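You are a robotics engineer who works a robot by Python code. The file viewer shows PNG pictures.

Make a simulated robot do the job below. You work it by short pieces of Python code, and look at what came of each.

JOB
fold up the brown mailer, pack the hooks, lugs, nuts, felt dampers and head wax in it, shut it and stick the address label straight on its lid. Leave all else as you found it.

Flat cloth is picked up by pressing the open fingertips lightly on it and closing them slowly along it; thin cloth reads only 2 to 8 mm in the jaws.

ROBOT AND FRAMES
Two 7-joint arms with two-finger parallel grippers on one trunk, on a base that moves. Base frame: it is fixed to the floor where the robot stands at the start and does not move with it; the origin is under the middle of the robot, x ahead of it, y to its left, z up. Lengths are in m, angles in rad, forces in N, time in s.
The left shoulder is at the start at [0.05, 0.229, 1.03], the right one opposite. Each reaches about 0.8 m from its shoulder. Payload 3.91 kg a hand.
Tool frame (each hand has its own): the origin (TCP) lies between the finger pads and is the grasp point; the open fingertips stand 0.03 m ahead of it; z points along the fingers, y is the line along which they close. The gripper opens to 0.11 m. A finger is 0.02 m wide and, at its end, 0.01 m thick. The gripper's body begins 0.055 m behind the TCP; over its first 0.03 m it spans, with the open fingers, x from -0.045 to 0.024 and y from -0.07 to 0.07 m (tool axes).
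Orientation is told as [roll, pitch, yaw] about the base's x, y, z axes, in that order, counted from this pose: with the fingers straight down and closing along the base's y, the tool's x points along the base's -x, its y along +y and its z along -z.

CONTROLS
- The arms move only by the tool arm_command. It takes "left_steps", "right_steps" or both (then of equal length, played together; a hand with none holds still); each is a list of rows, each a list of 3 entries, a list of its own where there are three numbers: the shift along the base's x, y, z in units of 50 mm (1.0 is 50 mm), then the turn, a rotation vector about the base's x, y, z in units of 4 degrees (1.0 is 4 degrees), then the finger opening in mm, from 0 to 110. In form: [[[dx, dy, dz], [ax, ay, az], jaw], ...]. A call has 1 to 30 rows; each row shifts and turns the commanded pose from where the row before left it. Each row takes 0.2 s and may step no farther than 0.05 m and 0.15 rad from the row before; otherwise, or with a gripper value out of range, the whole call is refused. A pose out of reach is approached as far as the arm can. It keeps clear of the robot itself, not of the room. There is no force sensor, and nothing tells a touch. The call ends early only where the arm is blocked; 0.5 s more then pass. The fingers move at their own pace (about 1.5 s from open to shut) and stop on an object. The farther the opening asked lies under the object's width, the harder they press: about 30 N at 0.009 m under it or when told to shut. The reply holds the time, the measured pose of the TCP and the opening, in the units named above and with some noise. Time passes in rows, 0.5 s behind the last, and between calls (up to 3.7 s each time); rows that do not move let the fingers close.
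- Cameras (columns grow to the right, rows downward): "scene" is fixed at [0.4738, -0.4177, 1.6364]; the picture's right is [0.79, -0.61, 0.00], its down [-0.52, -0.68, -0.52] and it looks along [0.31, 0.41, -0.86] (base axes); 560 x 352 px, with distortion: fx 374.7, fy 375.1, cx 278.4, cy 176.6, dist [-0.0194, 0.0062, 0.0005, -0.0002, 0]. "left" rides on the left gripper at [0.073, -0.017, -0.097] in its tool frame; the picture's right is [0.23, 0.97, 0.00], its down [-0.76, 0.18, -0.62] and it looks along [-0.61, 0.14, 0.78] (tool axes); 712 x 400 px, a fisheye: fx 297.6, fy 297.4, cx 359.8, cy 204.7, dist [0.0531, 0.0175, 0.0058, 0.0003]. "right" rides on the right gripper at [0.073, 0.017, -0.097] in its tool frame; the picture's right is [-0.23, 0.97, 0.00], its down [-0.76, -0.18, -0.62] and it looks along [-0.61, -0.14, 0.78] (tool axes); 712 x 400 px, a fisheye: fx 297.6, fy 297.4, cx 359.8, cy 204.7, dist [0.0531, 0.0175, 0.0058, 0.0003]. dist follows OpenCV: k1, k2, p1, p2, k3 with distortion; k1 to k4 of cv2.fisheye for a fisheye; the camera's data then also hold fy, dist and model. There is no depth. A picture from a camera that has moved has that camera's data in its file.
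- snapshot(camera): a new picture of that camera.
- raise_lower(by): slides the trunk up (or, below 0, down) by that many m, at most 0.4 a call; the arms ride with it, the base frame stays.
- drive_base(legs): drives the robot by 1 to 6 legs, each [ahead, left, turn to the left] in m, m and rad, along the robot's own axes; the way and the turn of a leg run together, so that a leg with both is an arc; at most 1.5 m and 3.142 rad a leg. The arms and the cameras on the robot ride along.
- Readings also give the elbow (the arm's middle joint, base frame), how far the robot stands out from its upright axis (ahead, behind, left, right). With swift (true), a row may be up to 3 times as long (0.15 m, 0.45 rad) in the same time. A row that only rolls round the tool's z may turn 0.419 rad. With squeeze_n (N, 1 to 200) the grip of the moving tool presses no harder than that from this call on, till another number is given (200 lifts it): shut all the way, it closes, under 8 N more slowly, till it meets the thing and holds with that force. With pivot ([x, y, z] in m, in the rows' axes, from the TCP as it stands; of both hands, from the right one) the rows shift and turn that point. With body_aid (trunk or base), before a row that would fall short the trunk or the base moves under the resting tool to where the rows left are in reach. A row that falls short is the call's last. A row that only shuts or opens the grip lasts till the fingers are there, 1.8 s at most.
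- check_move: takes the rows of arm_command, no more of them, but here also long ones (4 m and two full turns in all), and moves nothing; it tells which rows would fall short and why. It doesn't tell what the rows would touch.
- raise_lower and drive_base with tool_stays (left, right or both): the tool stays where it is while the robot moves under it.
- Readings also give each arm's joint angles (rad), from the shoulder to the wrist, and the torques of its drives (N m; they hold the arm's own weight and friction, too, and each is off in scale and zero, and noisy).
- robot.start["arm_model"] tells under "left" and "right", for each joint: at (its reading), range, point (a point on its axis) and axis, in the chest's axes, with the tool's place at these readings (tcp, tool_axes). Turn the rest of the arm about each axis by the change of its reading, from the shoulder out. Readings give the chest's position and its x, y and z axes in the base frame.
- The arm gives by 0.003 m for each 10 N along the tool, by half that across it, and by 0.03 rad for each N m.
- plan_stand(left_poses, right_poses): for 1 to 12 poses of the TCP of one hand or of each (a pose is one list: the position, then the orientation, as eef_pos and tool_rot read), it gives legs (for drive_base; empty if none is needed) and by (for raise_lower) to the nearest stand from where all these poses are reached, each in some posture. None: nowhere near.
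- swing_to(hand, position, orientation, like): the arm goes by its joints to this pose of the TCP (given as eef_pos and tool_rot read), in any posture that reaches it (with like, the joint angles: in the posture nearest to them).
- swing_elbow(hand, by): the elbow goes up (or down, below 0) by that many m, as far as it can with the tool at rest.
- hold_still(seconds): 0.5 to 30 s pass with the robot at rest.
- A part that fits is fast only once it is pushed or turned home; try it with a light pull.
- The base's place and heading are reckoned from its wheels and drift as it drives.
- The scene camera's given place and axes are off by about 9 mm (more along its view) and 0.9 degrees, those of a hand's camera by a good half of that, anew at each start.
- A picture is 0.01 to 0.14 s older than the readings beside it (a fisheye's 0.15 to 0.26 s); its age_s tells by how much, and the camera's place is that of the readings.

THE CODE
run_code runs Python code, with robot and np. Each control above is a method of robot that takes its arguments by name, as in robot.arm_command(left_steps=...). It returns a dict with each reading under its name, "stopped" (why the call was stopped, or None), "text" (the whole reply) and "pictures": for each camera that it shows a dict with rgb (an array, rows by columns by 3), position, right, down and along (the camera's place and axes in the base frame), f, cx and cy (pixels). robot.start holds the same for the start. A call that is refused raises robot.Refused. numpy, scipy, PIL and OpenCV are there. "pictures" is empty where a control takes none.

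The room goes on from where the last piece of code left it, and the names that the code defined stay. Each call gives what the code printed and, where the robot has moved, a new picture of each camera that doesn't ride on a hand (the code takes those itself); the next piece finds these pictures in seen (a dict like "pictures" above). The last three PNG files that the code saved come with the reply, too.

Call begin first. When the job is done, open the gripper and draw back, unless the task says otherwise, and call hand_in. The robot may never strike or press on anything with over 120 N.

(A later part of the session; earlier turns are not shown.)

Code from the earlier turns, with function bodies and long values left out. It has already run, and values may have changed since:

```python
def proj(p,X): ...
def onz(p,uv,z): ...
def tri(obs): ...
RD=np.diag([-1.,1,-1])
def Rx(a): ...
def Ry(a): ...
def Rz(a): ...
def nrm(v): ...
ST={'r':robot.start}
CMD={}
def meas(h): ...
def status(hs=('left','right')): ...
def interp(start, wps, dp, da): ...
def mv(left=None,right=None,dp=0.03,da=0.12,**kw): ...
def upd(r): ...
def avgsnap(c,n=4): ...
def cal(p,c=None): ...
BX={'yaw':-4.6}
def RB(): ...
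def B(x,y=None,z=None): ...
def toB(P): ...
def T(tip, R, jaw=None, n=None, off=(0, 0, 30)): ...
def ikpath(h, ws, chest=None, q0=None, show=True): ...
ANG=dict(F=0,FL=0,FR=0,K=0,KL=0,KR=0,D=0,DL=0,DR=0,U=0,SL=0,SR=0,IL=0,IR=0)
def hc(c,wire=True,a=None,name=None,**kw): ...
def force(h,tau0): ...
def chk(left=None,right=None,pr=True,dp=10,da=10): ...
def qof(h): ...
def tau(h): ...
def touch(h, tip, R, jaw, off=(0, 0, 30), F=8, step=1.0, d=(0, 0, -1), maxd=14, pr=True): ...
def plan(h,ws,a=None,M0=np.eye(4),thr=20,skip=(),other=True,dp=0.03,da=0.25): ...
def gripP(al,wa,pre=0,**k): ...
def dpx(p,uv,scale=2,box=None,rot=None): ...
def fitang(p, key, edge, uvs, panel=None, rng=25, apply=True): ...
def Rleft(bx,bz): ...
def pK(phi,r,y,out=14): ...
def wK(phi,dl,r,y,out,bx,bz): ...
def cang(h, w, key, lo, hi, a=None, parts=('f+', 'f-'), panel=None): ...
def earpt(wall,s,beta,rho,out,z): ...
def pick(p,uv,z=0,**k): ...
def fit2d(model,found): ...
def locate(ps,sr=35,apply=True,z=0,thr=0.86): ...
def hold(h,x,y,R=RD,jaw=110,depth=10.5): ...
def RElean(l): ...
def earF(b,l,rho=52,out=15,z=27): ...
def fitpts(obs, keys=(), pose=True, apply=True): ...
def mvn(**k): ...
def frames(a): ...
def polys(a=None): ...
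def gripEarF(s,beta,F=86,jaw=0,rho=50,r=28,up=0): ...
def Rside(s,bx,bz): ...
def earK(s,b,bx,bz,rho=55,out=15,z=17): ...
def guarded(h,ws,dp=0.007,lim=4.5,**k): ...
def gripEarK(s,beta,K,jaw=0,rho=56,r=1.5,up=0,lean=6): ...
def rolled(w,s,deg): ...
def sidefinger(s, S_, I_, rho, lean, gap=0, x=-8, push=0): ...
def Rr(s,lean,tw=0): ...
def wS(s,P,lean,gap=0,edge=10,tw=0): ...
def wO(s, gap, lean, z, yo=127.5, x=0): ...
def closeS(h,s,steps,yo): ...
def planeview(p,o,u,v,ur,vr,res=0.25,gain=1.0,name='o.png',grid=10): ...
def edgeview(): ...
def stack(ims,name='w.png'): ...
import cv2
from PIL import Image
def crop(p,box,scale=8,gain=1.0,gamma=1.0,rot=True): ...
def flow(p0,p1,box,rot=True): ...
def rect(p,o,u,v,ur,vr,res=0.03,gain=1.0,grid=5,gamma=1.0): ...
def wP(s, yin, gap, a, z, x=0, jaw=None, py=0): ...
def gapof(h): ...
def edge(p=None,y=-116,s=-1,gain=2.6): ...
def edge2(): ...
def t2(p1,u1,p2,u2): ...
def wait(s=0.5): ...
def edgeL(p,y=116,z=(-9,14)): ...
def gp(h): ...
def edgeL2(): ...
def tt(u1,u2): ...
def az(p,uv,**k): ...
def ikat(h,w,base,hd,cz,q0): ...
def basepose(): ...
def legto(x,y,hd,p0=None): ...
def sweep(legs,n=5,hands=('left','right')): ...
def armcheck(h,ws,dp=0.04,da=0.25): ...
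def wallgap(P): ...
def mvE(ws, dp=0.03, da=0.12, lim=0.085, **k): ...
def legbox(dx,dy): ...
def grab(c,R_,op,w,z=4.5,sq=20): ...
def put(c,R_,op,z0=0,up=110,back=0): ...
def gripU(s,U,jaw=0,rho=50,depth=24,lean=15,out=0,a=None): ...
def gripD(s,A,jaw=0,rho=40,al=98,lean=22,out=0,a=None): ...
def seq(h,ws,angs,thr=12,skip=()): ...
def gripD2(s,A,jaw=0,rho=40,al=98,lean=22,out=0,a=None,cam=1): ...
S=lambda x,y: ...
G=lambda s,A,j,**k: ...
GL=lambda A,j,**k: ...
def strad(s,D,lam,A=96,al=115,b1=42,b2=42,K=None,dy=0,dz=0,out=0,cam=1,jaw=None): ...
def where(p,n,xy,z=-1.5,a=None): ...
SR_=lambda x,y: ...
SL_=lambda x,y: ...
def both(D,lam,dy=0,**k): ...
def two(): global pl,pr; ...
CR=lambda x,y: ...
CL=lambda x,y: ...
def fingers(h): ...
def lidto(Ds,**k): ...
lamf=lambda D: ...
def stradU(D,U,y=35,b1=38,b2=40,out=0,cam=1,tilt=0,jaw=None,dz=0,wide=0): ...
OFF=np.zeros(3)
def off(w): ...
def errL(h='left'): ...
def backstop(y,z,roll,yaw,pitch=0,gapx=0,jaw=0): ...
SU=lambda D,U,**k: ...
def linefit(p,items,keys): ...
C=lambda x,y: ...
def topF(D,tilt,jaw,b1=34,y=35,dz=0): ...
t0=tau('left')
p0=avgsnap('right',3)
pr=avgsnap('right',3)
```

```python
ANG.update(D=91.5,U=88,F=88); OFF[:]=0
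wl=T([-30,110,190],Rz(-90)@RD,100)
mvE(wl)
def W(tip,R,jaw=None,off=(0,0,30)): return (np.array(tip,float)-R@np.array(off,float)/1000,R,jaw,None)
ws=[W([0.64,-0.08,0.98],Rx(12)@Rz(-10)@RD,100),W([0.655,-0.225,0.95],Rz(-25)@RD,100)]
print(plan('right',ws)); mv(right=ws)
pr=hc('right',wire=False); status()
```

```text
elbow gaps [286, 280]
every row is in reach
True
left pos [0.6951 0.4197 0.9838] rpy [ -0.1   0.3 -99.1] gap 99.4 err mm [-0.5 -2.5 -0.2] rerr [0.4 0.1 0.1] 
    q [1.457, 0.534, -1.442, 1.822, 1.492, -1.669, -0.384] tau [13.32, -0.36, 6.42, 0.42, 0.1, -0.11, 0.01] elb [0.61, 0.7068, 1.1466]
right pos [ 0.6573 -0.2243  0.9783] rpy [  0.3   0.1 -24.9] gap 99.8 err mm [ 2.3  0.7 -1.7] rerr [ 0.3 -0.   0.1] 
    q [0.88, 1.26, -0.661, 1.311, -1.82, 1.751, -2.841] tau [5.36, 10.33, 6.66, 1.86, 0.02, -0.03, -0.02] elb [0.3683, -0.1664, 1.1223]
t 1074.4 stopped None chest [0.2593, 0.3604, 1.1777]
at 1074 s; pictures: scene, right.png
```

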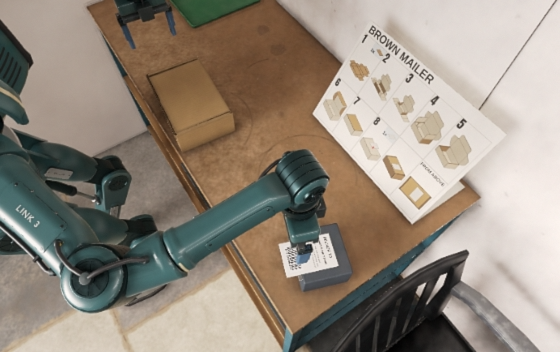

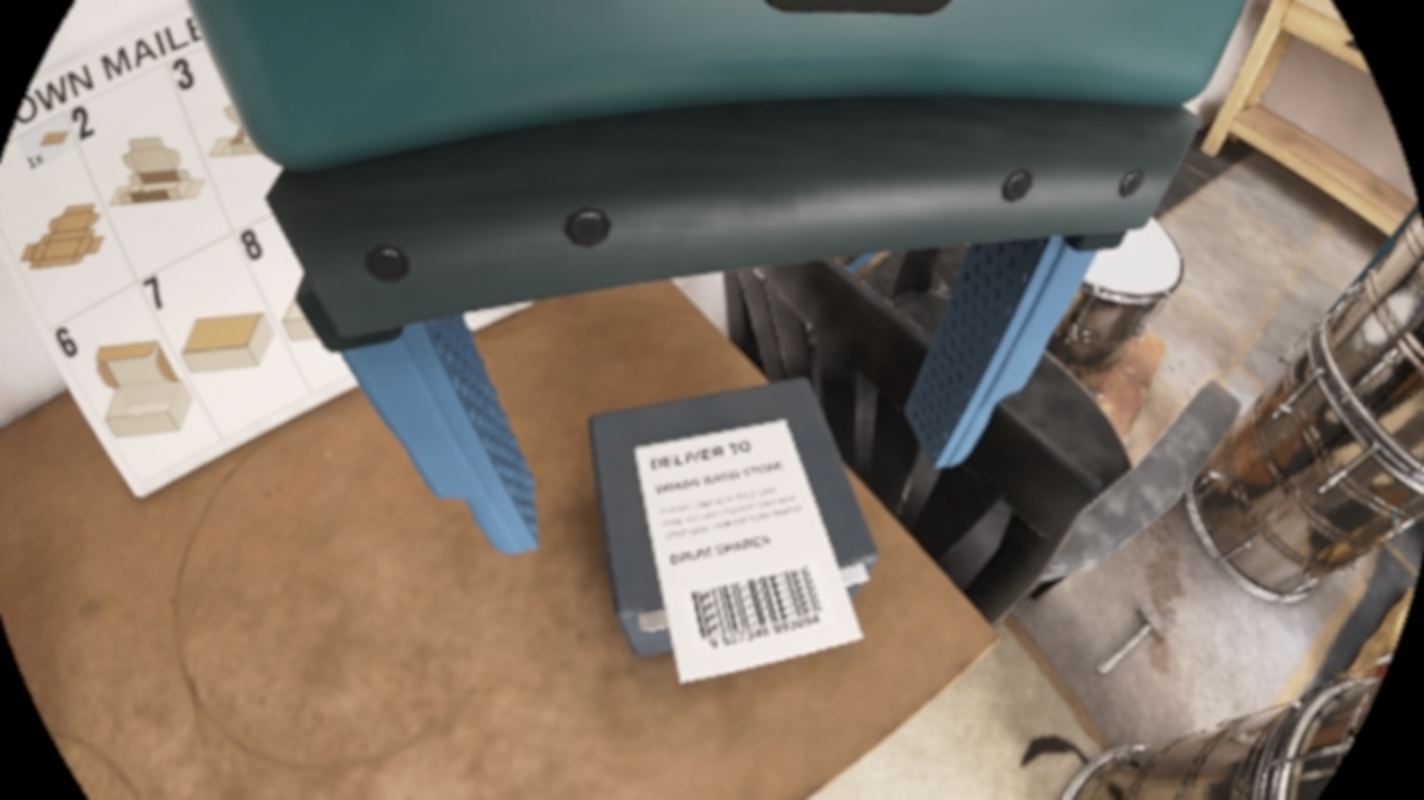

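```python
pA=pr
ws=[W([0.68,-0.15,0.92],Rz(-25)@Rz(45)@RD,100)]
ws=[W([0.66,-0.20,0.90],Rz(-25)@Ry(-35)@RD,100)]
print(plan('right',ws)); mv(right=ws)
pB=hc('right',wire=False,name='B.png'); status()
ws=[W([0.69,-0.19,0.91],Rz(-25)@Ry(-10)@Rz(-75)@RD,100)]
print(plan('right',ws)); mv(right=ws)
pC=hc('right',wire=False,name='C.png'); status()
```

```text
every row is in reach
True
left pos [0.695  0.4197 0.9838] rpy [ -0.1   0.3 -99.1] gap 99.4 err mm [-0.6 -2.5 -0.2] rerr [0.4 0.1 0.1] 
    q [1.457, 0.534, -1.442, 1.822, 1.492, -1.669, -0.384] tau [13.38, -0.31, 6.23, 0.81, 0.06, -0.02, 0.03] elb [0.61, 0.7068, 1.1466]
right pos [ 0.6448 -0.1928  0.9244] rpy [ -0.3 -35.1 -24.4] gap 99.8 err mm [ 0.4 -0.1 -0.2] rerr [-0.2  0.   0.4] 
    q [0.436, 1.698, -0.852, 1.906, -2.145, 0.703, -2.175] tau [3.85, 13.46, 6.9, -0.33, -0.15, -0.34, -0.02] elb [0.2732, -0.18, 1.2047]
t 1075.9 stopped None chest [0.2593, 0.3605, 1.1777]
every row is in reach
True
left pos [0.6952 0.4197 0.9838] rpy [ -0.1   0.3 -99.1] gap 99.4 err mm [-0.4 -2.5 -0.2] rerr [0.4 0.1 0.1] 
    q [1.457, 0.534, -1.442, 1.822, 1.492, -1.669, -0.384] tau [13.15, -0.44, 6.27, 0.38, 0.05, -0.04, -0.01] elb [0.61, 0.7068, 1.1466]
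right pos [ 0.6863 -0.1881  0.9376] rpy [   9.8   -2.9 -100.2] gap 99.8 err mm [ 1.  -0.3 -1.9] rerr [-0.3 -0.1  0.1] 
    q [0.714, 1.255, -0.639, 1.494, -1.899, 1.496, -1.356] tau [5.35, 11.26, 7.19, 2.05, 0.01, -0.27, 0.01] elb [0.3582, -0.168, 1.109]
t 1078.7 stopped None chest [0.2594, 0.3605, 1.1777]
at 1079 s; pictures: scene, B.png, C.png
```

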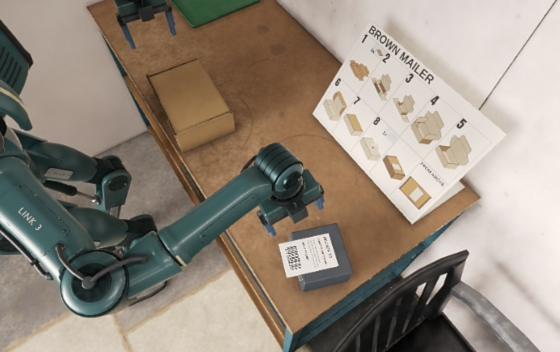

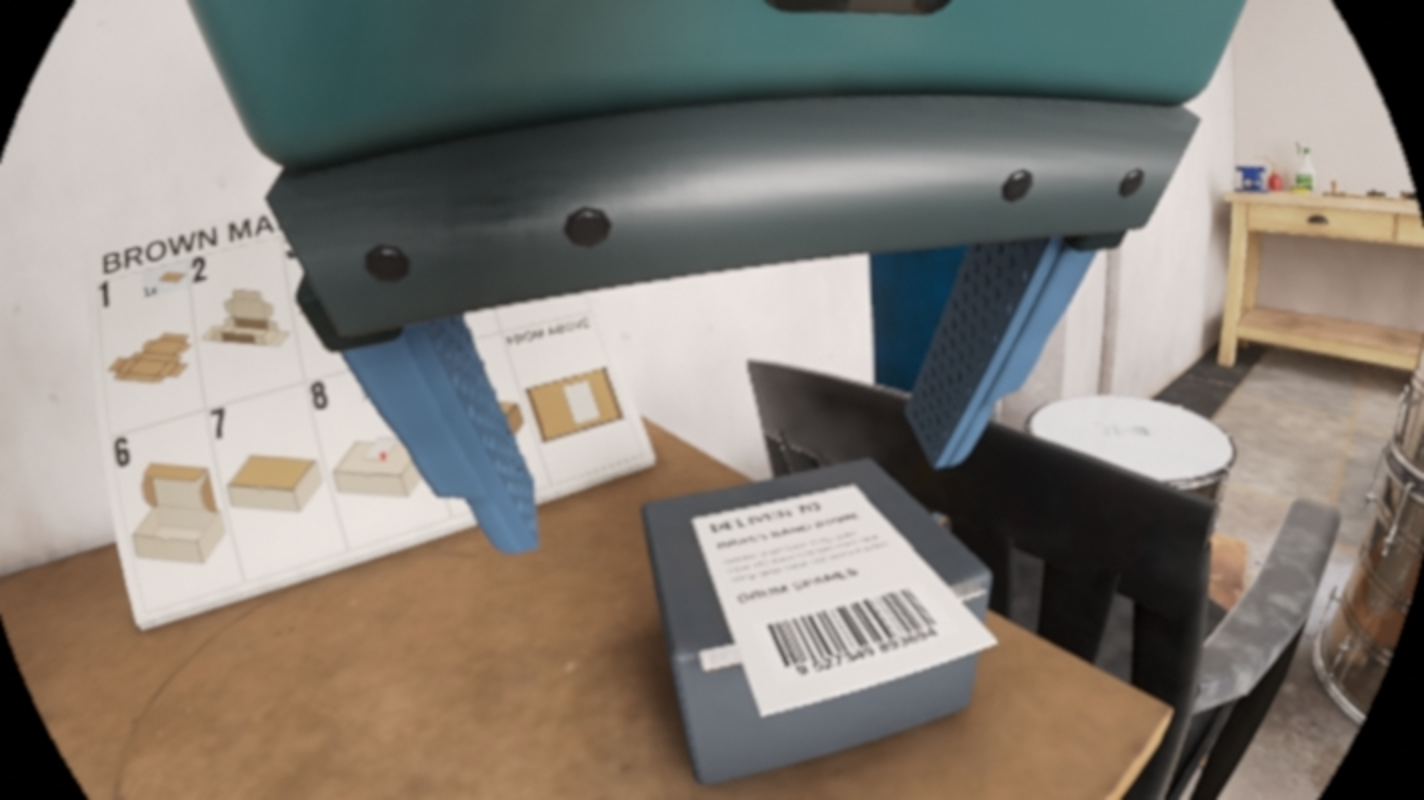

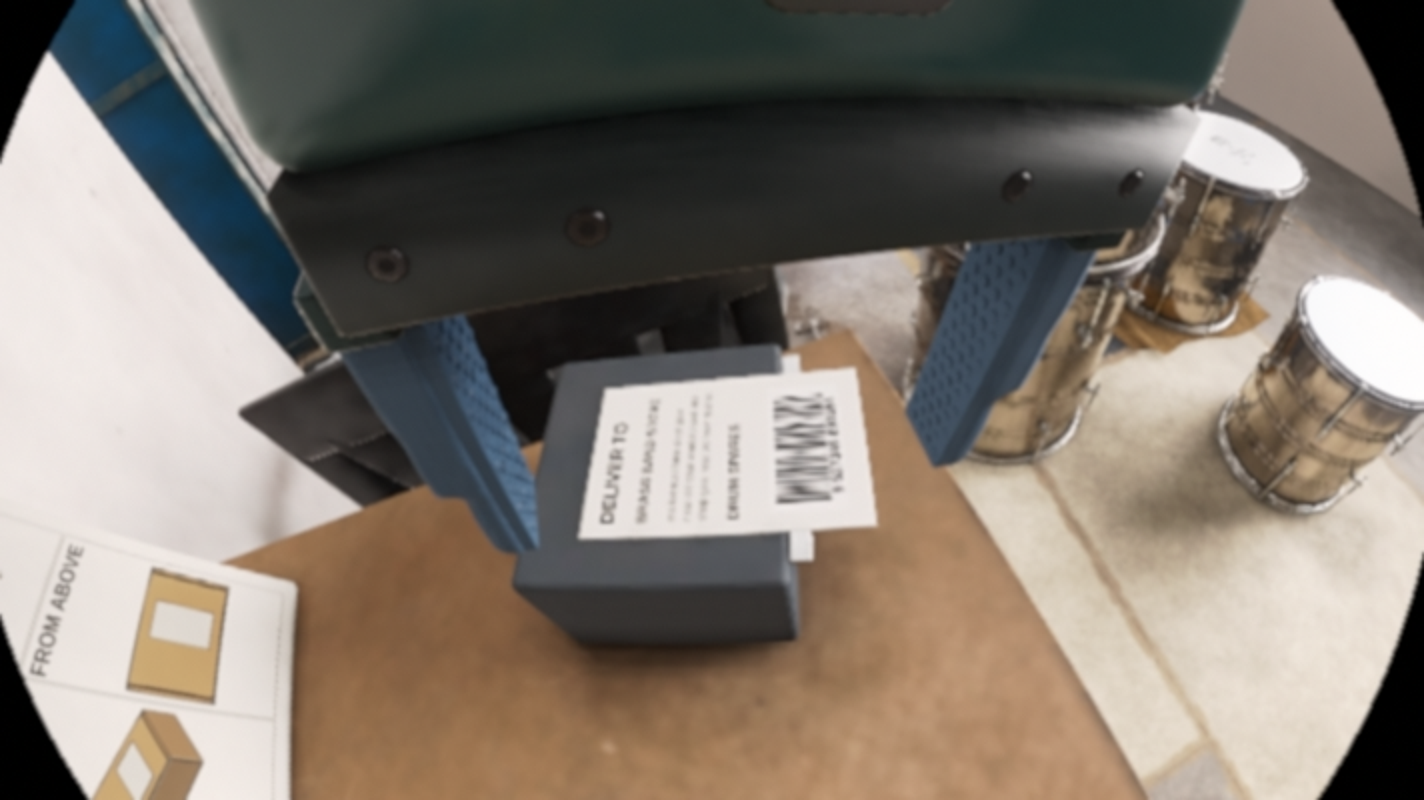

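```python
def t3(*a):
    X,e=tri([(cal(p),dpx(p,u)) for p,u in a]); return np.array(X),np.round(e,4)
LC={}
for n,a,b,c in (('FL',(680,683),(762,716),(877,525)),('FR',(863,637),(997,644),(855,368)),('BR',(788,419),(856,485),(605,389)),('BL',(636,448),(693,517),(579,539))):
    X,e=t3((pA,a),(pB,b),(pC,c)); LC[n]=X; print(n,X.round(4),e)
print('w',np.linalg.norm(LC['FL']-LC['FR']),np.linalg.norm(LC['BL']-LC['BR']),'l',np.linalg.norm(LC['FL']-LC['BL']),np.linalg.norm(LC['FR']-LC['BR']))
ax=nrm(LC['BL']+LC['BR']-LC['FL']-LC['FR']); print('axis',ax,np.degrees(np.arctan2(ax[1],ax[0])))
print('bar',t3((pB,(703,670)),(pC,(813,560)))); print('top FL',t3((pB,(674,657)),(pC,(790,586)))); print('top BL',t3((pA,(590,418)),(pB,(643,505)),(pC,(514,582)))); print('bot FL',t3((pB,(702,783)),(pC,(798,640))))
print('desk corner',t3((pA,(997,637)),(pB,(1172,712)),(pC,(852,330))))
print('sheet box',t3((pB,(528,382)),(pC,(128,687))),t3((pB,(622,415)),(pC,(228,587))),t3((pB,(655,463)),(pC,(297,582))))
```

```text
FL [ 0.6435 -0.1901  0.8362] [0.0026 0.0021 0.0012]
FR [ 0.612  -0.2596  0.8362] [0.0034 0.0036 0.0019]
BR [ 0.7155 -0.3079  0.8385] [0.0037 0.0027 0.0021]
BL [ 0.7468 -0.2374  0.8396] [0.0036 0.0024 0.0021]
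w 0.07628104650335868 0.07711030685238396 l 0.11364244826863239 0.11416685287051927
axis [ 0.9074 -0.4195  0.0253] -24.810316311655626
bar (array([ 0.6701, -0.1872,  0.8373]), array([0.0008, 0.0008]))
top FL (array([ 0.6815, -0.1832,  0.8367]), array([0., 0.]))
top BL (array([ 0.7769, -0.2295,  0.8386]), array([0.003 , 0.0027, 0.0006]))
bot FL (array([ 0.6818, -0.1831,  0.7705]), array([0.001, 0.001]))
desk corner (array([ 0.5637, -0.3418,  0.7653]), array([0.0047, 0.0042, 0.0033]))
sheet box (array([ 0.9656, -0.2357,  0.8655]), array([0.0029, 0.0029])) (array([ 0.948 , -0.2995,  0.8256]), array([0.0018, 0.0018])) (array([ 0.9331, -0.3148,  0.7855]), array([0.0003, 0.0003]))
at 1079 s; pictures: none, as the robot has not moved
```

```python
def rectq(p,quad,size=(750,480),pad=90):
    q=cal(p); Rc=np.array([q['right'],q['down'],q['along']]); c=np.array(q['position'])
    def ray(u):
        X=onz(q,dpx(p,u),c[2]-0.1); d=Rc@(X-c); return d[:2]/d[2]
    src=np.float32([ray(u) for u in quad]); w,h=size
    dst=np.float32([[pad,pad],[pad+w,pad],[pad+w,pad+h],[pad,pad+h]]); H=cv2.getPerspectiveTransform(dst,src)
    U,V=np.meshgrid(np.arange(w+2*pad),np.arange(h+2*pad)); N=np.stack([U,V,np.ones_like(U)],-1)@H.T; N=N/N[...,2:]
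    uv=np.asarray(proj(q,c+0.3*N.reshape(-1,3)@Rc),np.float32).reshape(U.shape+(2,))
    return cv2.remap(np.asarray(p['rgb']),uv[...,0],uv[...,1],cv2.INTER_CUBIC)
Image.fromarray(rectq(pC,[(127,689),(153,568),(229,587),(216,704)])).save('C.png')
Image.fromarray(rectq(pB,[(526,383),(606,367),(623,416),(543,442)])).save('B.png')
```

```text
at 1079 s; pictures: C.png, B.png
```

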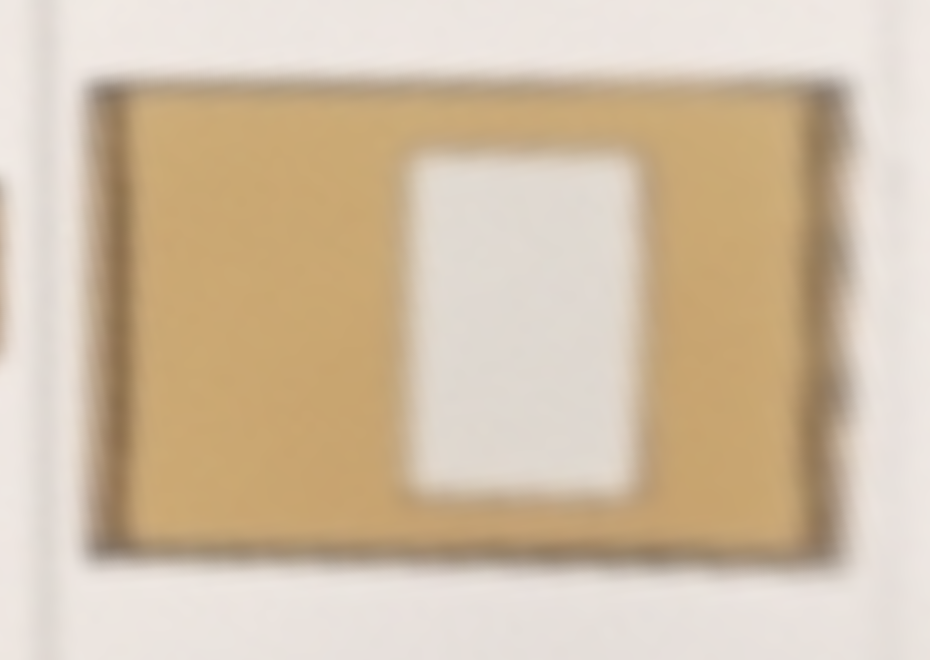

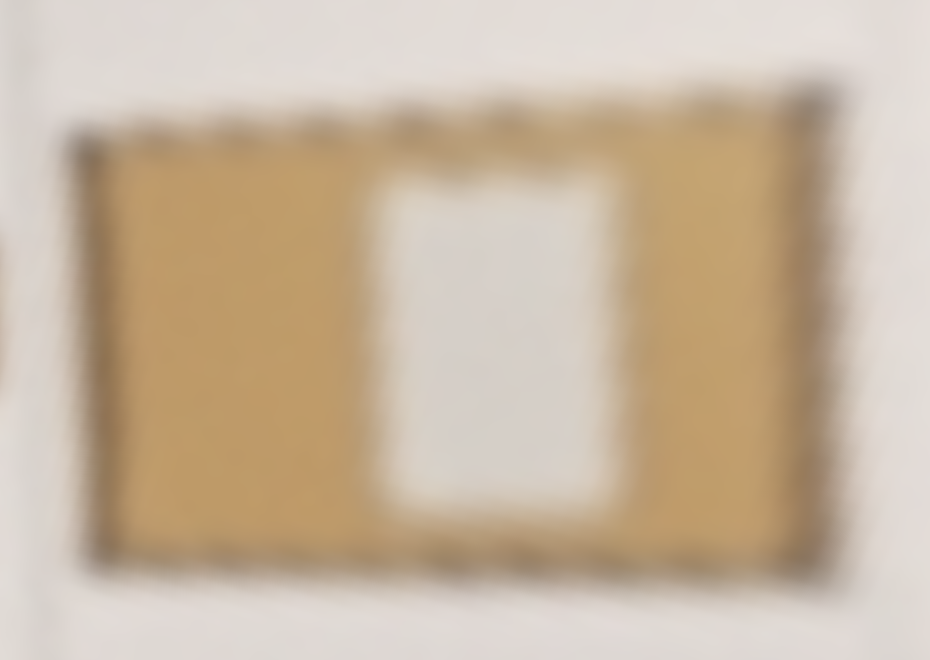

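```python
ws=[W([0.72,-0.13,0.95],Rz(-20)@Ry(-25)@Rz(-30)@RD,100),W([0.80,-0.115,0.905],Rz(-12)@Ry(-32)@RD,108)]
print(plan('right',ws)); mv(right=ws)
pD=hc('right',wire=False,name='D.png'); status()
```

```text
every row is in reach
True
left pos [0.6951 0.4197 0.9839] rpy [ -0.1   0.3 -99.1] gap 99.4 err mm [-0.5 -2.5 -0.1] rerr [0.4 0.1 0.1] 
    q [1.457, 0.534, -1.442, 1.822, 1.492, -1.669, -0.384] tau [13.12, -0.01, 6.64, 0.5, 0.07, -0.04, 0.0] elb [0.61, 0.7068, 1.1466]
right pos [ 0.7852 -0.1128  0.9286] rpy [  0.  -32.3 -11.7] gap 107.9 err mm [ 0.8 -1.1 -1.8] rerr [-0.1 -0.3  0.3] 
    q [0.789, 1.11, -0.792, 1.574, -2.157, 1.121, -2.625] tau [6.67, 8.9, 7.86, 2.88, -0.16, -0.49, 0.07] elb [0.3934, -0.1506, 1.0822]
t 1082.0 stopped None chest [0.2593, 0.3604, 1.1777]
at 1082 s; pictures: scene, D.png
```

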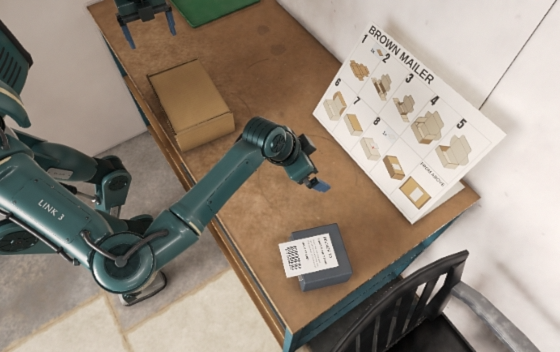

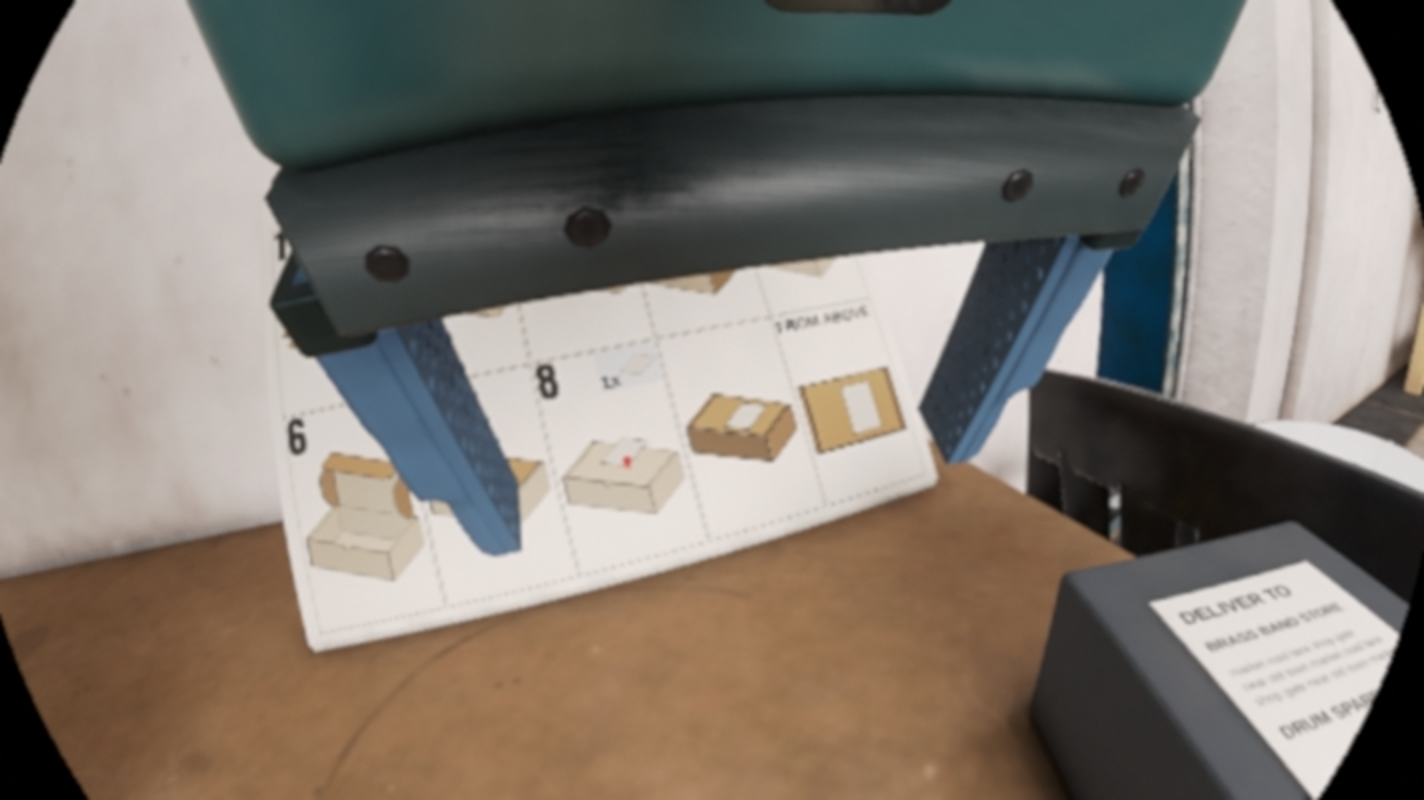

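```python
Image.fromarray(crop(pD,(270,160,470,280),7)).save('D.png')
```

```text
at 1082 s; pictures: D.png
```

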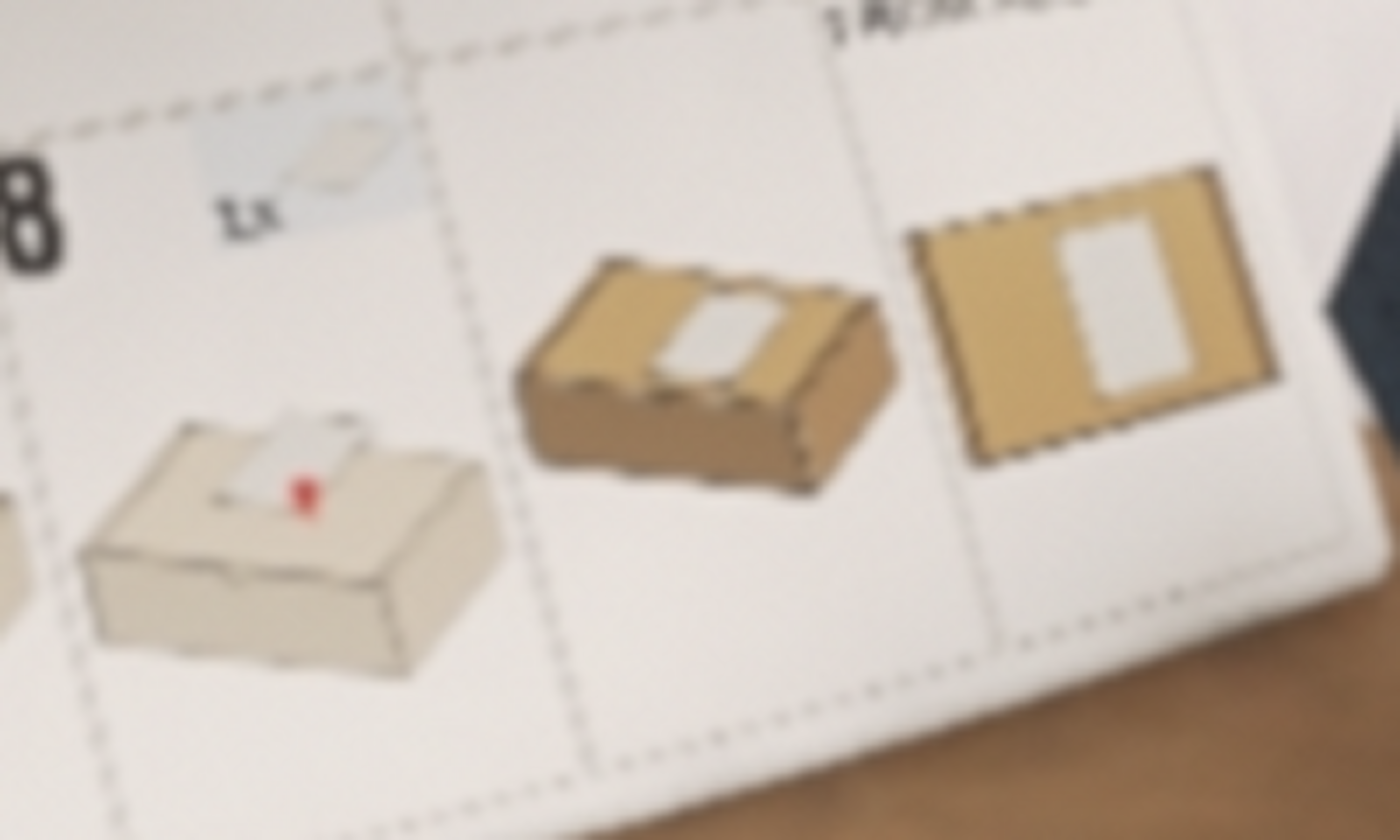

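```python
yawL=-24.8; uL=np.array([np.cos(np.radians(yawL)),np.sin(np.radians(yawL)),0]); EL=(LC['FL']+LC['FR'])/2; EL[2]=0.8365
RH=lambda yaw,down=0: Rz(yaw)@Ry(-90+down)@Rz(-90)@RD
print(RH(yawL).round(2))
ws=[W([0.70,-0.14,0.95],Rz(-20)@Ry(-40)@Rz(-45)@RD,60),W(EL-0.045*uL+[0,0,0.09],RH(yawL,25),36),W(EL-0.035*uL+[0,0,0.0],RH(yawL),36),W(EL+0.014*uL,RH(yawL),36)]
P=interp(CMD['right'],ws,0.05,0.3)
for w,(q,e,mg,PP) in zip(P,ikpath('right',P,q0=qof('right'),show=False)): print(w[0].round(3),q.round(2),'e%.3f m%.2f'%(e,mg),B(PP[3]).round(2))
print(chk(right=ws))
RL_=RB().T@RH(BX['yaw'],9)
w2=[W(EL+0.014*uL+[0,0,0.06],RH(yawL),0),T([-60,-200,140],RB().T@RH(BX['yaw']),0),T([-42,-20,130],RL_,0),T([-42,-20,93],RL_,0)]
P=interp(ws[-1][:3],w2,0.08,0.3)
for w,(q,e,mg,PP) in zip(P,ikpath('right',P,q0=q,show=False)): print(w[0].round(3),q.round(2),'e%.3f m%.2f'%(e,mg),B(PP[3]).round(2),B(PP[5]).round(2))
print(ST['r']['text'][:1800])
```

```text
[[ 0.42  0.    0.91]
 [ 0.91  0.   -0.42]
 [-0.    1.   -0.  ]]
[ 0.759 -0.117  0.941] [ 1.02  1.29 -1.16  1.71 -2.1   0.98 -2.25] e0.000 m0.75 [ 0.37 -0.17  1.13]
[ 0.733 -0.123  0.952] [ 1.06  1.4  -1.23  1.83 -2.13  0.94 -1.95] e0.000 m0.69 [ 0.34 -0.18  1.15]
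[ 0.708 -0.128  0.962] [ 1.02  1.5  -1.21  1.93 -2.18  0.92 -1.66] e0.000 m0.58 [ 0.31 -0.18  1.16]
[ 0.682 -0.133  0.973] [ 0.96  1.59 -1.17  2.03 -2.23  0.91 -1.38] e0.000 m0.48 [ 0.29 -0.18  1.18]
[ 0.652 -0.149  0.965] [ 1.02  1.73 -1.37  2.11 -2.45  0.69 -1.  ] e0.000 m0.40 [ 0.25 -0.18  1.2 ]
[ 0.622 -0.164  0.956] [ 1.64  1.88 -2.02  2.16 -2.67  0.63 -0.79] e0.000 m0.19 [ 0.2  -0.17  1.16]
[ 0.592 -0.179  0.948] [ 2.23  2.25 -2.4   2.18 -2.64  0.67 -1.06] e0.000 m0.16 [ 0.14 -0.11  1.05]
[ 0.562 -0.195  0.939] [ 2.3   2.49 -2.4   2.18 -2.67  0.58 -1.06] e0.000 m0.07 [ 0.11 -0.06  1.01]
[ 0.564 -0.196  0.905] [ 2.41  2.57 -2.51  2.07 -2.78  0.34 -1.18] e0.038 m0.00 [ 0.13 -0.04  0.98]
[ 0.567 -0.197  0.871] [ 2.52  2.57 -2.57  1.93 -2.46  0.09 -1.69] e0.108 m0.00 [ 0.15 -0.04  0.96]
[ 0.569 -0.198  0.836] [ 2.46  2.57 -2.57  1.75 -2.13 -0.36 -1.91] e0.141 m0.00 [ 0.14 -0.04  0.97]
[ 0.613 -0.218  0.836] [ 2.63  2.57 -2.57  1.64 -2.23 -0.27 -1.84] e0.145 m0.00 [ 0.17 -0.04  0.95]
right hand would fall short: row 3, 4 (row 3: joint 2, 5 at its end (1 is at the shoulder); short by 0.078 m and 0.332 rad; another posture of the arm reaches the last pose; with body_aid the robot looks for a place from which the rows are in reach)
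False
[ 0.613 -0.218  0.897] [ 2.59  2.57 -2.57  1.8  -1.67 -0.16 -2.36] e0.079 m0.00 [ 0.16 -0.04  0.95] [ 0.43 -0.17  0.93]
[ 0.608 -0.149  0.898] [ 0.62  1.51 -1.7   1.95 -1.06 -1.29 -2.16] e0.000 m0.56 [ 0.29 -0.18  1.14] [ 0.43 -0.08  0.9 ]
[ 0.603 -0.081  0.9  ] [ 0.36  1.44 -1.46  2.09 -1.09 -1.37 -2.33] e0.000 m0.42 [ 0.3  -0.18  1.12] [ 0.42 -0.02  0.9 ]
[ 0.598 -0.012  0.901] [ 0.29  1.33 -1.41  2.19 -1.13 -1.42 -2.52] e0.000 m0.32 [ 0.3  -0.17  1.09] [0.41 0.04 0.9 ]
[0.592 0.057 0.903] [ 0.33  1.17 -1.49  2.25 -1.16 -1.49 -2.7 ] e0.000 m0.26 [ 0.32 -0.15  1.05] [0.41 0.1  0.9 ]
[0.587 0.126 0.904] [ 0.42  0.98 -1.63  2.27 -1.18 -1.59 -2.86] e0.000 m0.14 [ 0.35 -0.12  1.01] [0.4  0.16 0.9 ]
[0.603 0.184 0.902] [ 0.65  0.75 -1.83  2.23 -1.01 -1.77 -2.95] e0.000 m0.06 [ 0.42 -0.08  0.98] [0.42 0.21 0.91]
[0.618 0.242 0.9  ] [ 0.8   0.51 -1.92  2.15 -0.81 -1.91 -2.95] e0.000 m0.05 [ 0.48 -0.02  0.98] [0.43 0.27 0.92]
[0.634 0.3   0.899] [ 0.94  0.27 -1.98  2.03 -0.55 -2.01 -2.88] e0.002 m0.00 [0.53 0.05 0.99] [0.45 0.33 0.93]
[0.634 0.3   0.862] [ 0.83  0.28 -1.96  1.92 -0.64 -1.93 -2.86] e0.000 m0.08 [0.51 0.05 0.97] [0.45 0.33 0.89]
time_s: 1082.0
left_eef_pos: [0.6951, 0.4197, 0.9839]
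left_tool_rot: [-0.002, 0.006, -1.729]
left_finger_gap: 0.0994
left_joint angles: [1.457, 0.534, -1.442, 1.822, 1.492, -1.669, -0.384]
left_joint torques: [13.12, -0.01, 6.64, 0.5, 0.07, -0.04, 0.0]
left_elbow: [0.61, 0.7068, 1.1466]
right_eef_pos: [0.7852, -0.1128, 0.9286]
right_tool_rot: [0.0, -0.564, -0.204]
right_finger_gap: 0.1079
right_joint angles: [0.789, 1.11, -0.792, 1.574, -2.157, 1.121, -2.625]
right_joint torques: [6.67, 8.9, 7.86, 2.88, -0.16, -0.49, 0.07]
right_elbow: [0.3934, -0.1506, 1.0822]
right joints allow a turn about the tool's z of: [6.283, -0.349]
trunk travel left (down, up): [-0.396, 0.107]
robot x, y, heading: [0.2592, 0.3593, -0.068]
stands out: [0.59, 0.295, 0.429, 0.567]
chest position: [0.2593, 0.3604, 1.1777]
chest axes: [[0.9976, -0.0686, 0.0001], [0.0686, 0.9976, 0.0], [-0.0001, 0.0, 1.0]]
at 1082 s; pictures: scene
```

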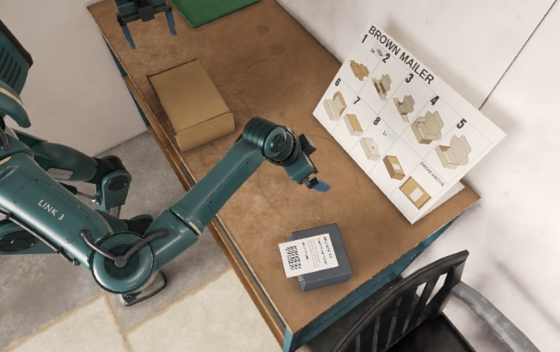

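```python
c_now=np.array(ST['r']['chest position'])
def RH2(yaw,down,cam): return Rz(yaw)@Ry(-90+down)@Rz(-90*cam)@RD
rng=np.random.default_rng(0)
lo=np.array([-1.15,-0.4,-2.56,0.03,-2.86,-2.0,-3.0]); hi=np.array([2.96,2.56,2.56,2.51,2.86,2.0,3.0])
for dx,dy,dz in ((-0.12,0,-0.10),(-0.16,-0.03,-0.05),(-0.12,0,-0.2)):
    ch=toB(c_now+[dx,dy,dz])
    for cam in (1,-1):
        path=[W(EL-0.035*uL,RH2(yawL,0,cam),36),W(EL+0.014*uL,RH2(yawL,0,cam),36),W(EL+0.014*uL+[0,0,0.06],RH2(yawL,0,cam),0),T([-42,-200,140],RB().T@RH2(BX['yaw'],3,cam),0),T([-42,-20,130],RB().T@RH2(BX['yaw'],9,cam),0),T([-42,-20,93],RB().T@RH2(BX['yaw'],9,cam),0)]
        P=[path[0]]+interp(path[0][:3],path[1:],0.08,0.3); seen_=[]
        for k in range(14):
            q0=np.r_[0.3+rng.normal()*0.4,0.6+rng.normal()*0.3,-0.7+rng.normal()*0.5,1.7,rng.uniform(-2.5,2.5),rng.uniform(-1.5,1.5),rng.uniform(-2.5,2.5)]
            q,e,mg,PP=ikpath('right',P[:1],chest=ch,q0=np.clip(q0,lo,hi),show=False)[0]
            if e>1e-3 or any(np.abs(q-s_).max()<0.7 for s_ in seen_): continue
            seen_.append(q); o=ikpath('right',P,chest=ch,q0=q,show=False); Q=np.array([x[0] for x in o])
            print((dx,dy,dz),'cam',cam,Q[0].round(1),Q[-1].round(1),'mg %.2f e %.3f jump %.2f min|q6| %.2f'%(min(x[2] for x in o),max(x[1] for x in o),np.abs(np.diff(Q,axis=0)).max(),np.abs(Q[:,5]).min()))
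```

```text
(-0.12, 0, -0.1) cam 1 [-0.2  0.4  0.5  1.8  0.3 -0.2  1.7] [ 0.1 -0.1 -0.7  1.9 -1.  -1.   2.4] mg 0.24 e 0.000 jump 0.23 min|q6| 0.19
(-0.12, 0, -0.1) cam 1 [-0.3  1.4 -0.4  1.8  2.2  0.9  0.8] [ 0.2  0.  -0.8  1.9  2.2  1.1 -0.6] mg 0.24 e 0.000 jump 0.36 min|q6| 0.63
(-0.12, 0, -0.1) cam 1 [ 0.4  1.5 -1.1  1.8 -0.9 -1.  -2.3] [ 1.6  0.1 -2.2  1.9  0.1 -1.8 -2.5] mg 0.22 e 0.000 jump 0.27 min|q6| 0.83
(-0.12, 0, -0.1) cam 1 [-0.1  0.3  0.6  1.8  0.7 -0.3  1.1] [ 0.1 -0.1 -0.7  1.9 -1.  -1.   2.4] mg 0.24 e 0.000 jump 0.23 min|q6| 0.25
(-0.12, 0, -0.1) cam 1 [ 1.2 -0.2  2.   1.8 -2.6  1.5  2.7] [ 2.2 -0.4  2.6  2.5  2.9  1.2  2.3] mg 0.00 e 0.946 jump 3.19 min|q6| 1.15
(-0.12, 0, -0.1) cam -1 [-0.3  0.6  0.4  1.8  2.6  0.2  2.7] [ 0.1 -0.1 -0.7  1.9  2.1  1.   2.4] mg 0.08 e 0.000 jump 0.21 min|q6| 0.20
(-0.12, 0, -0.1) cam -1 [-0.3  0.5  0.4  1.8 -0.3 -0.2 -0.7] [ 0.3  0.1 -0.9  1.9 -0.9 -1.2 -0.5] mg 0.24 e 0.000 jump 0.20 min|q6| 0.18
(-0.12, 0, -0.1) cam -1 [ 0.2  1.5 -1.   1.8  2.2  1.  -2.3] [ 1.1  0.3 -1.7  1.9  2.8  1.7 -3. ] mg 0.00 e 0.010 jump 0.27 min|q6| 0.82
(-0.12, 0, -0.1) cam -1 [ 0.4  1.5 -1.2  1.8 -0.9 -1.   0.9] [ 0.3  0.1 -0.9  1.9 -0.9 -1.2 -0.5] mg 0.24 e 0.000 jump 0.30 min|q6| 0.81
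(-0.16, -0.03, -0.05) cam 1 [-0.2  0.8 -0.1  1.6  2.   0.5  0.4] [ 0.3 -0.  -0.8  1.6  2.1  1.  -0.4] mg 0.35 e 0.000 jump 0.36 min|q6| 0.39
(-0.16, -0.03, -0.05) cam 1 [-0.   0.2  0.5  1.6  0.9 -0.1  0.9] [ 0.2 -0.2 -0.7  1.6 -1.1 -0.9  2.6] mg 0.23 e 0.000 jump 0.29 min|q6| 0.09
(-0.16, -0.03, -0.05) cam 1 [-0.1  0.3  0.4  1.6  0.2 -0.1  1.7] [ 0.2 -0.2 -0.7  1.6 -1.1 -0.9  2.6] mg 0.23 e 0.000 jump 0.24 min|q6| 0.06
(-0.16, -0.03, -0.05) cam 1 [-0.   0.2  0.5  1.6 -2.3  0.1 -2.3] [-0.1 -0.4  0.1  1.8 -2.9  0.2 -2.8] mg 0.00 e 0.258 jump 0.27 min|q6| 0.10
(-0.16, -0.03, -0.05) cam 1 [ 0.1  1.1 -0.7  1.6  2.1  0.9  0.7] [ 0.3 -0.  -0.8  1.6  2.1  1.  -0.4] mg 0.35 e 0.000 jump 0.26 min|q6| 0.63
(-0.16, -0.03, -0.05) cam -1 [-0.1  0.3  0.3  1.6  2.5  0.1  2.6] [ 0.2 -0.2 -0.7  1.6  2.   0.9  2.6] mg 0.21 e 0.000 jump 0.22 min|q6| 0.07
(-0.16, -0.03, -0.05) cam -1 [ 0.1  1.2 -0.7  1.6 -1.  -0.9  0.7] [ 0.5  0.1 -1.1  1.6 -0.9 -1.2 -0.2] mg 0.47 e 0.000 jump 0.21 min|q6| 0.73
(-0.16, -0.03, -0.05) cam -1 [ 0.   0.1  0.6  1.6 -2.   0.3  0.5] [-0.1 -0.4  0.1  1.8 -2.9  0.2  0.3] mg 0.00 e 0.278 jump 0.37 min|q6| 0.19
(-0.16, -0.03, -0.05) cam -1 [ 0.5  1.2 -1.3  1.6  2.2  1.  -2.3] [ 1.   0.2 -1.7  1.6  2.7  1.6 -2.9] mg 0.01 e 0.000 jump 0.20 min|q6| 0.89
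(-0.16, -0.03, -0.05) cam -1 [-0.1  0.3  0.4  1.6 -0.1 -0.1 -1.2] [ 0.5  0.1 -1.1  1.6 -0.9 -1.2 -0.2] mg 0.46 e 0.000 jump 0.22 min|q6| 0.06
(-0.12, 0, -0.2) cam 1 [ 0.3  1.7 -0.9  2.  -0.7 -0.9 -2.4] [-1.2  2.6  1.   2.2  0.3 -1.9 -2.5] mg 0.00 e 0.232 jump 0.67 min|q6| 0.78
(-0.12, 0, -0.2) cam 1 [-0.7  1.2  0.4  2.   2.6  0.7  0.3] [-1.2  2.6  1.2  2.3  2.9  2.   0.3] mg 0.00 e 0.345 jump 0.69 min|q6| 0.66
(-0.12, 0, -0.2) cam 1 [-0.9  1.3  0.5  2.  -0.6 -0.7 -2.7] [-1.2  2.6  1.   2.2  0.3 -1.9 -2.5] mg 0.00 e 0.232 jump 0.65 min|q6| 0.72
(-0.12, 0, -0.2) cam 1 [ 0.1  0.1  0.8  2.  -2.5  0.7 -2.1] [ 2.1 -0.  -2.3  2.  -2.6  1.6  0.9] mg 0.00 e 0.240 jump 2.24 min|q6| 0.68
(-0.12, 0, -0.2) cam 1 [ 0.   0.2  0.7  2.   0.6 -0.7  1.3] [ 0.4 -0.1 -0.8  2.  -0.8 -1.3  2.3] mg 0.09 e 0.000 jump 0.23 min|q6| 0.60
(-0.12, 0, -0.2) cam 1 [ 0.1  1.7 -0.7  2.   2.5  1.   0.8] [-1.2  2.6  1.2  2.3  2.9  2.   0.3] mg 0.00 e 0.345 jump 0.34 min|q6| 0.77
(-0.12, 0, -0.2) cam -1 [ 0.6  1.7 -1.1  2.  -0.7 -0.9  0.7] [ 0.5  0.  -0.9  2.  -0.7 -1.4 -0.8] mg 0.09 e 0.000 jump 0.41 min|q6| 0.71
(-0.12, 0, -0.2) cam -1 [-0.2  0.6  0.5  2.   0.2 -0.5 -1.2] [ 0.5  0.  -0.9  2.  -0.7 -1.4 -0.8] mg 0.09 e 0.000 jump 0.21 min|q6| 0.45
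(-0.12, 0, -0.2) cam -1 [ 0.2  0.   0.8  2.  -2.5  0.8  0.9] [ 1.4  0.3 -1.7  2.1 -2.9  1.8  3. ] mg 0.00 e 0.233 jump 1.66 min|q6| 0.76
(-0.12, 0, -0.2) cam -1 [-0.4  0.9  0.4  2.  -0.3 -0.5 -0.3] [ 0.5  0.  -0.9  2.  -0.7 -1.4 -0.8] mg 0.09 e 0.000 jump 0.31 min|q6| 0.47
(-0.12, 0, -0.2) cam -1 [-0.3  1.9 -0.5  2.   2.5  1.  -2.2] [-1.2  2.6  1.2  2.3  2.9  2.  -2.8] mg 0.00 e 0.345 jump 0.40 min|q6| 0.93
(-0.12, 0, -0.2) cam -1 [-0.   1.8 -0.6  2.  -0.7 -1.   0.9] [ 0.5  0.  -0.9  2.  -0.7 -1.4 -0.8] mg 0.09 e 0.000 jump 0.37 min|q6| 0.76
(-0.12, 0, -0.2) cam -1 [-0.4  0.9  0.4  2.   2.9  0.5  2.8] [ 0.3 -0.1 -0.7  2.   2.3  1.3  2.2] mg 0.00 e 0.039 jump 0.33 min|q6| 0.47
at 1082 s; pictures: none, as the robot has not moved
```

```python
ws=[W([0.72,-0.10,1.00],Rz(-15)@Ry(-40)@Rz(-20)@RD,36)]
print(plan('right',ws)); mv(right=ws)
p=basepose(); lg=legto(p[0]-0.16,p[1]-0.025,np.degrees(p[2])); print(lg)
lg=lg if isinstance(lg[0],(list,tuple,np.ndarray)) else [lg]
sweep(lg,n=2)
upd(robot.drive_base(legs=[list(map(float,l)) for l in lg])); status()
upd(robot.raise_lower(by=-0.05)); status()
pl=hc('left'); pr=hc('right',wire=False)
```

```text
every row is in reach
True
[-0.1579315323510018, -0.035813839353865416, 0.0]
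[ 0.179  0.347 -0.068] [('l', {}, 252), ('r', {}, 982)]
[ 0.099  0.334 -0.068] [('l', {}, 270), ('r', {}, 1000)]
left pos [0.5355 0.3953 0.985 ] rpy [ -0.1   0.3 -99.1] gap 99.4 err mm [0. 0. 0.] rerr [0. 0. 0.] 
    q [1.457, 0.534, -1.442, 1.822, 1.492, -1.669, -0.384] tau [12.78, -0.22, 6.61, 0.66, 0.02, -0.09, 0.01] elb [0.451, 0.6822, 1.1502]
right pos [ 0.5424 -0.1189  1.021 ] rpy [ 15.9 -37.2 -40.1] gap 36.1 err mm [0. 0. 0.] rerr [0. 0. 0.] 
    q [0.66, 1.497, -0.658, 2.058, -2.119, 1.091, -1.958] tau [4.5, 10.05, 7.43, 0.0, -0.25, -0.43, -0.03] elb [0.1496, -0.2078, 1.1568]
t 1085.2 stopped None chest [0.101, 0.3365, 1.177]
left pos [0.5352 0.3963 0.9356] rpy [ -0.1   0.3 -99.1] gap 99.4 err mm [0. 0. 0.] rerr [0. 0. 0.] 
    q [1.454, 0.534, -1.445, 1.822, 1.487, -1.665, -0.384] tau [12.87, -0.01, 6.29, 0.76, -0.04, 0.01, 0.02] elb [0.4498, 0.6819, 1.0998]
right pos [ 0.5427 -0.1197  0.9723] rpy [ 15.9 -37.2 -40.1] gap 36.1 err mm [0. 0. 0.] rerr [0. 0. 0.] 
    q [0.656, 1.499, -0.663, 2.059, -2.126, 1.082, -1.953] tau [3.88, 9.37, 7.54, 0.07, -0.33, -0.52, 0.02] elb [0.1462, -0.2081, 1.1092]
t 1086.4 stopped None chest [0.0995, 0.3373, 1.1294]
at 1086 s; pictures: scene, left.png, right.png
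```

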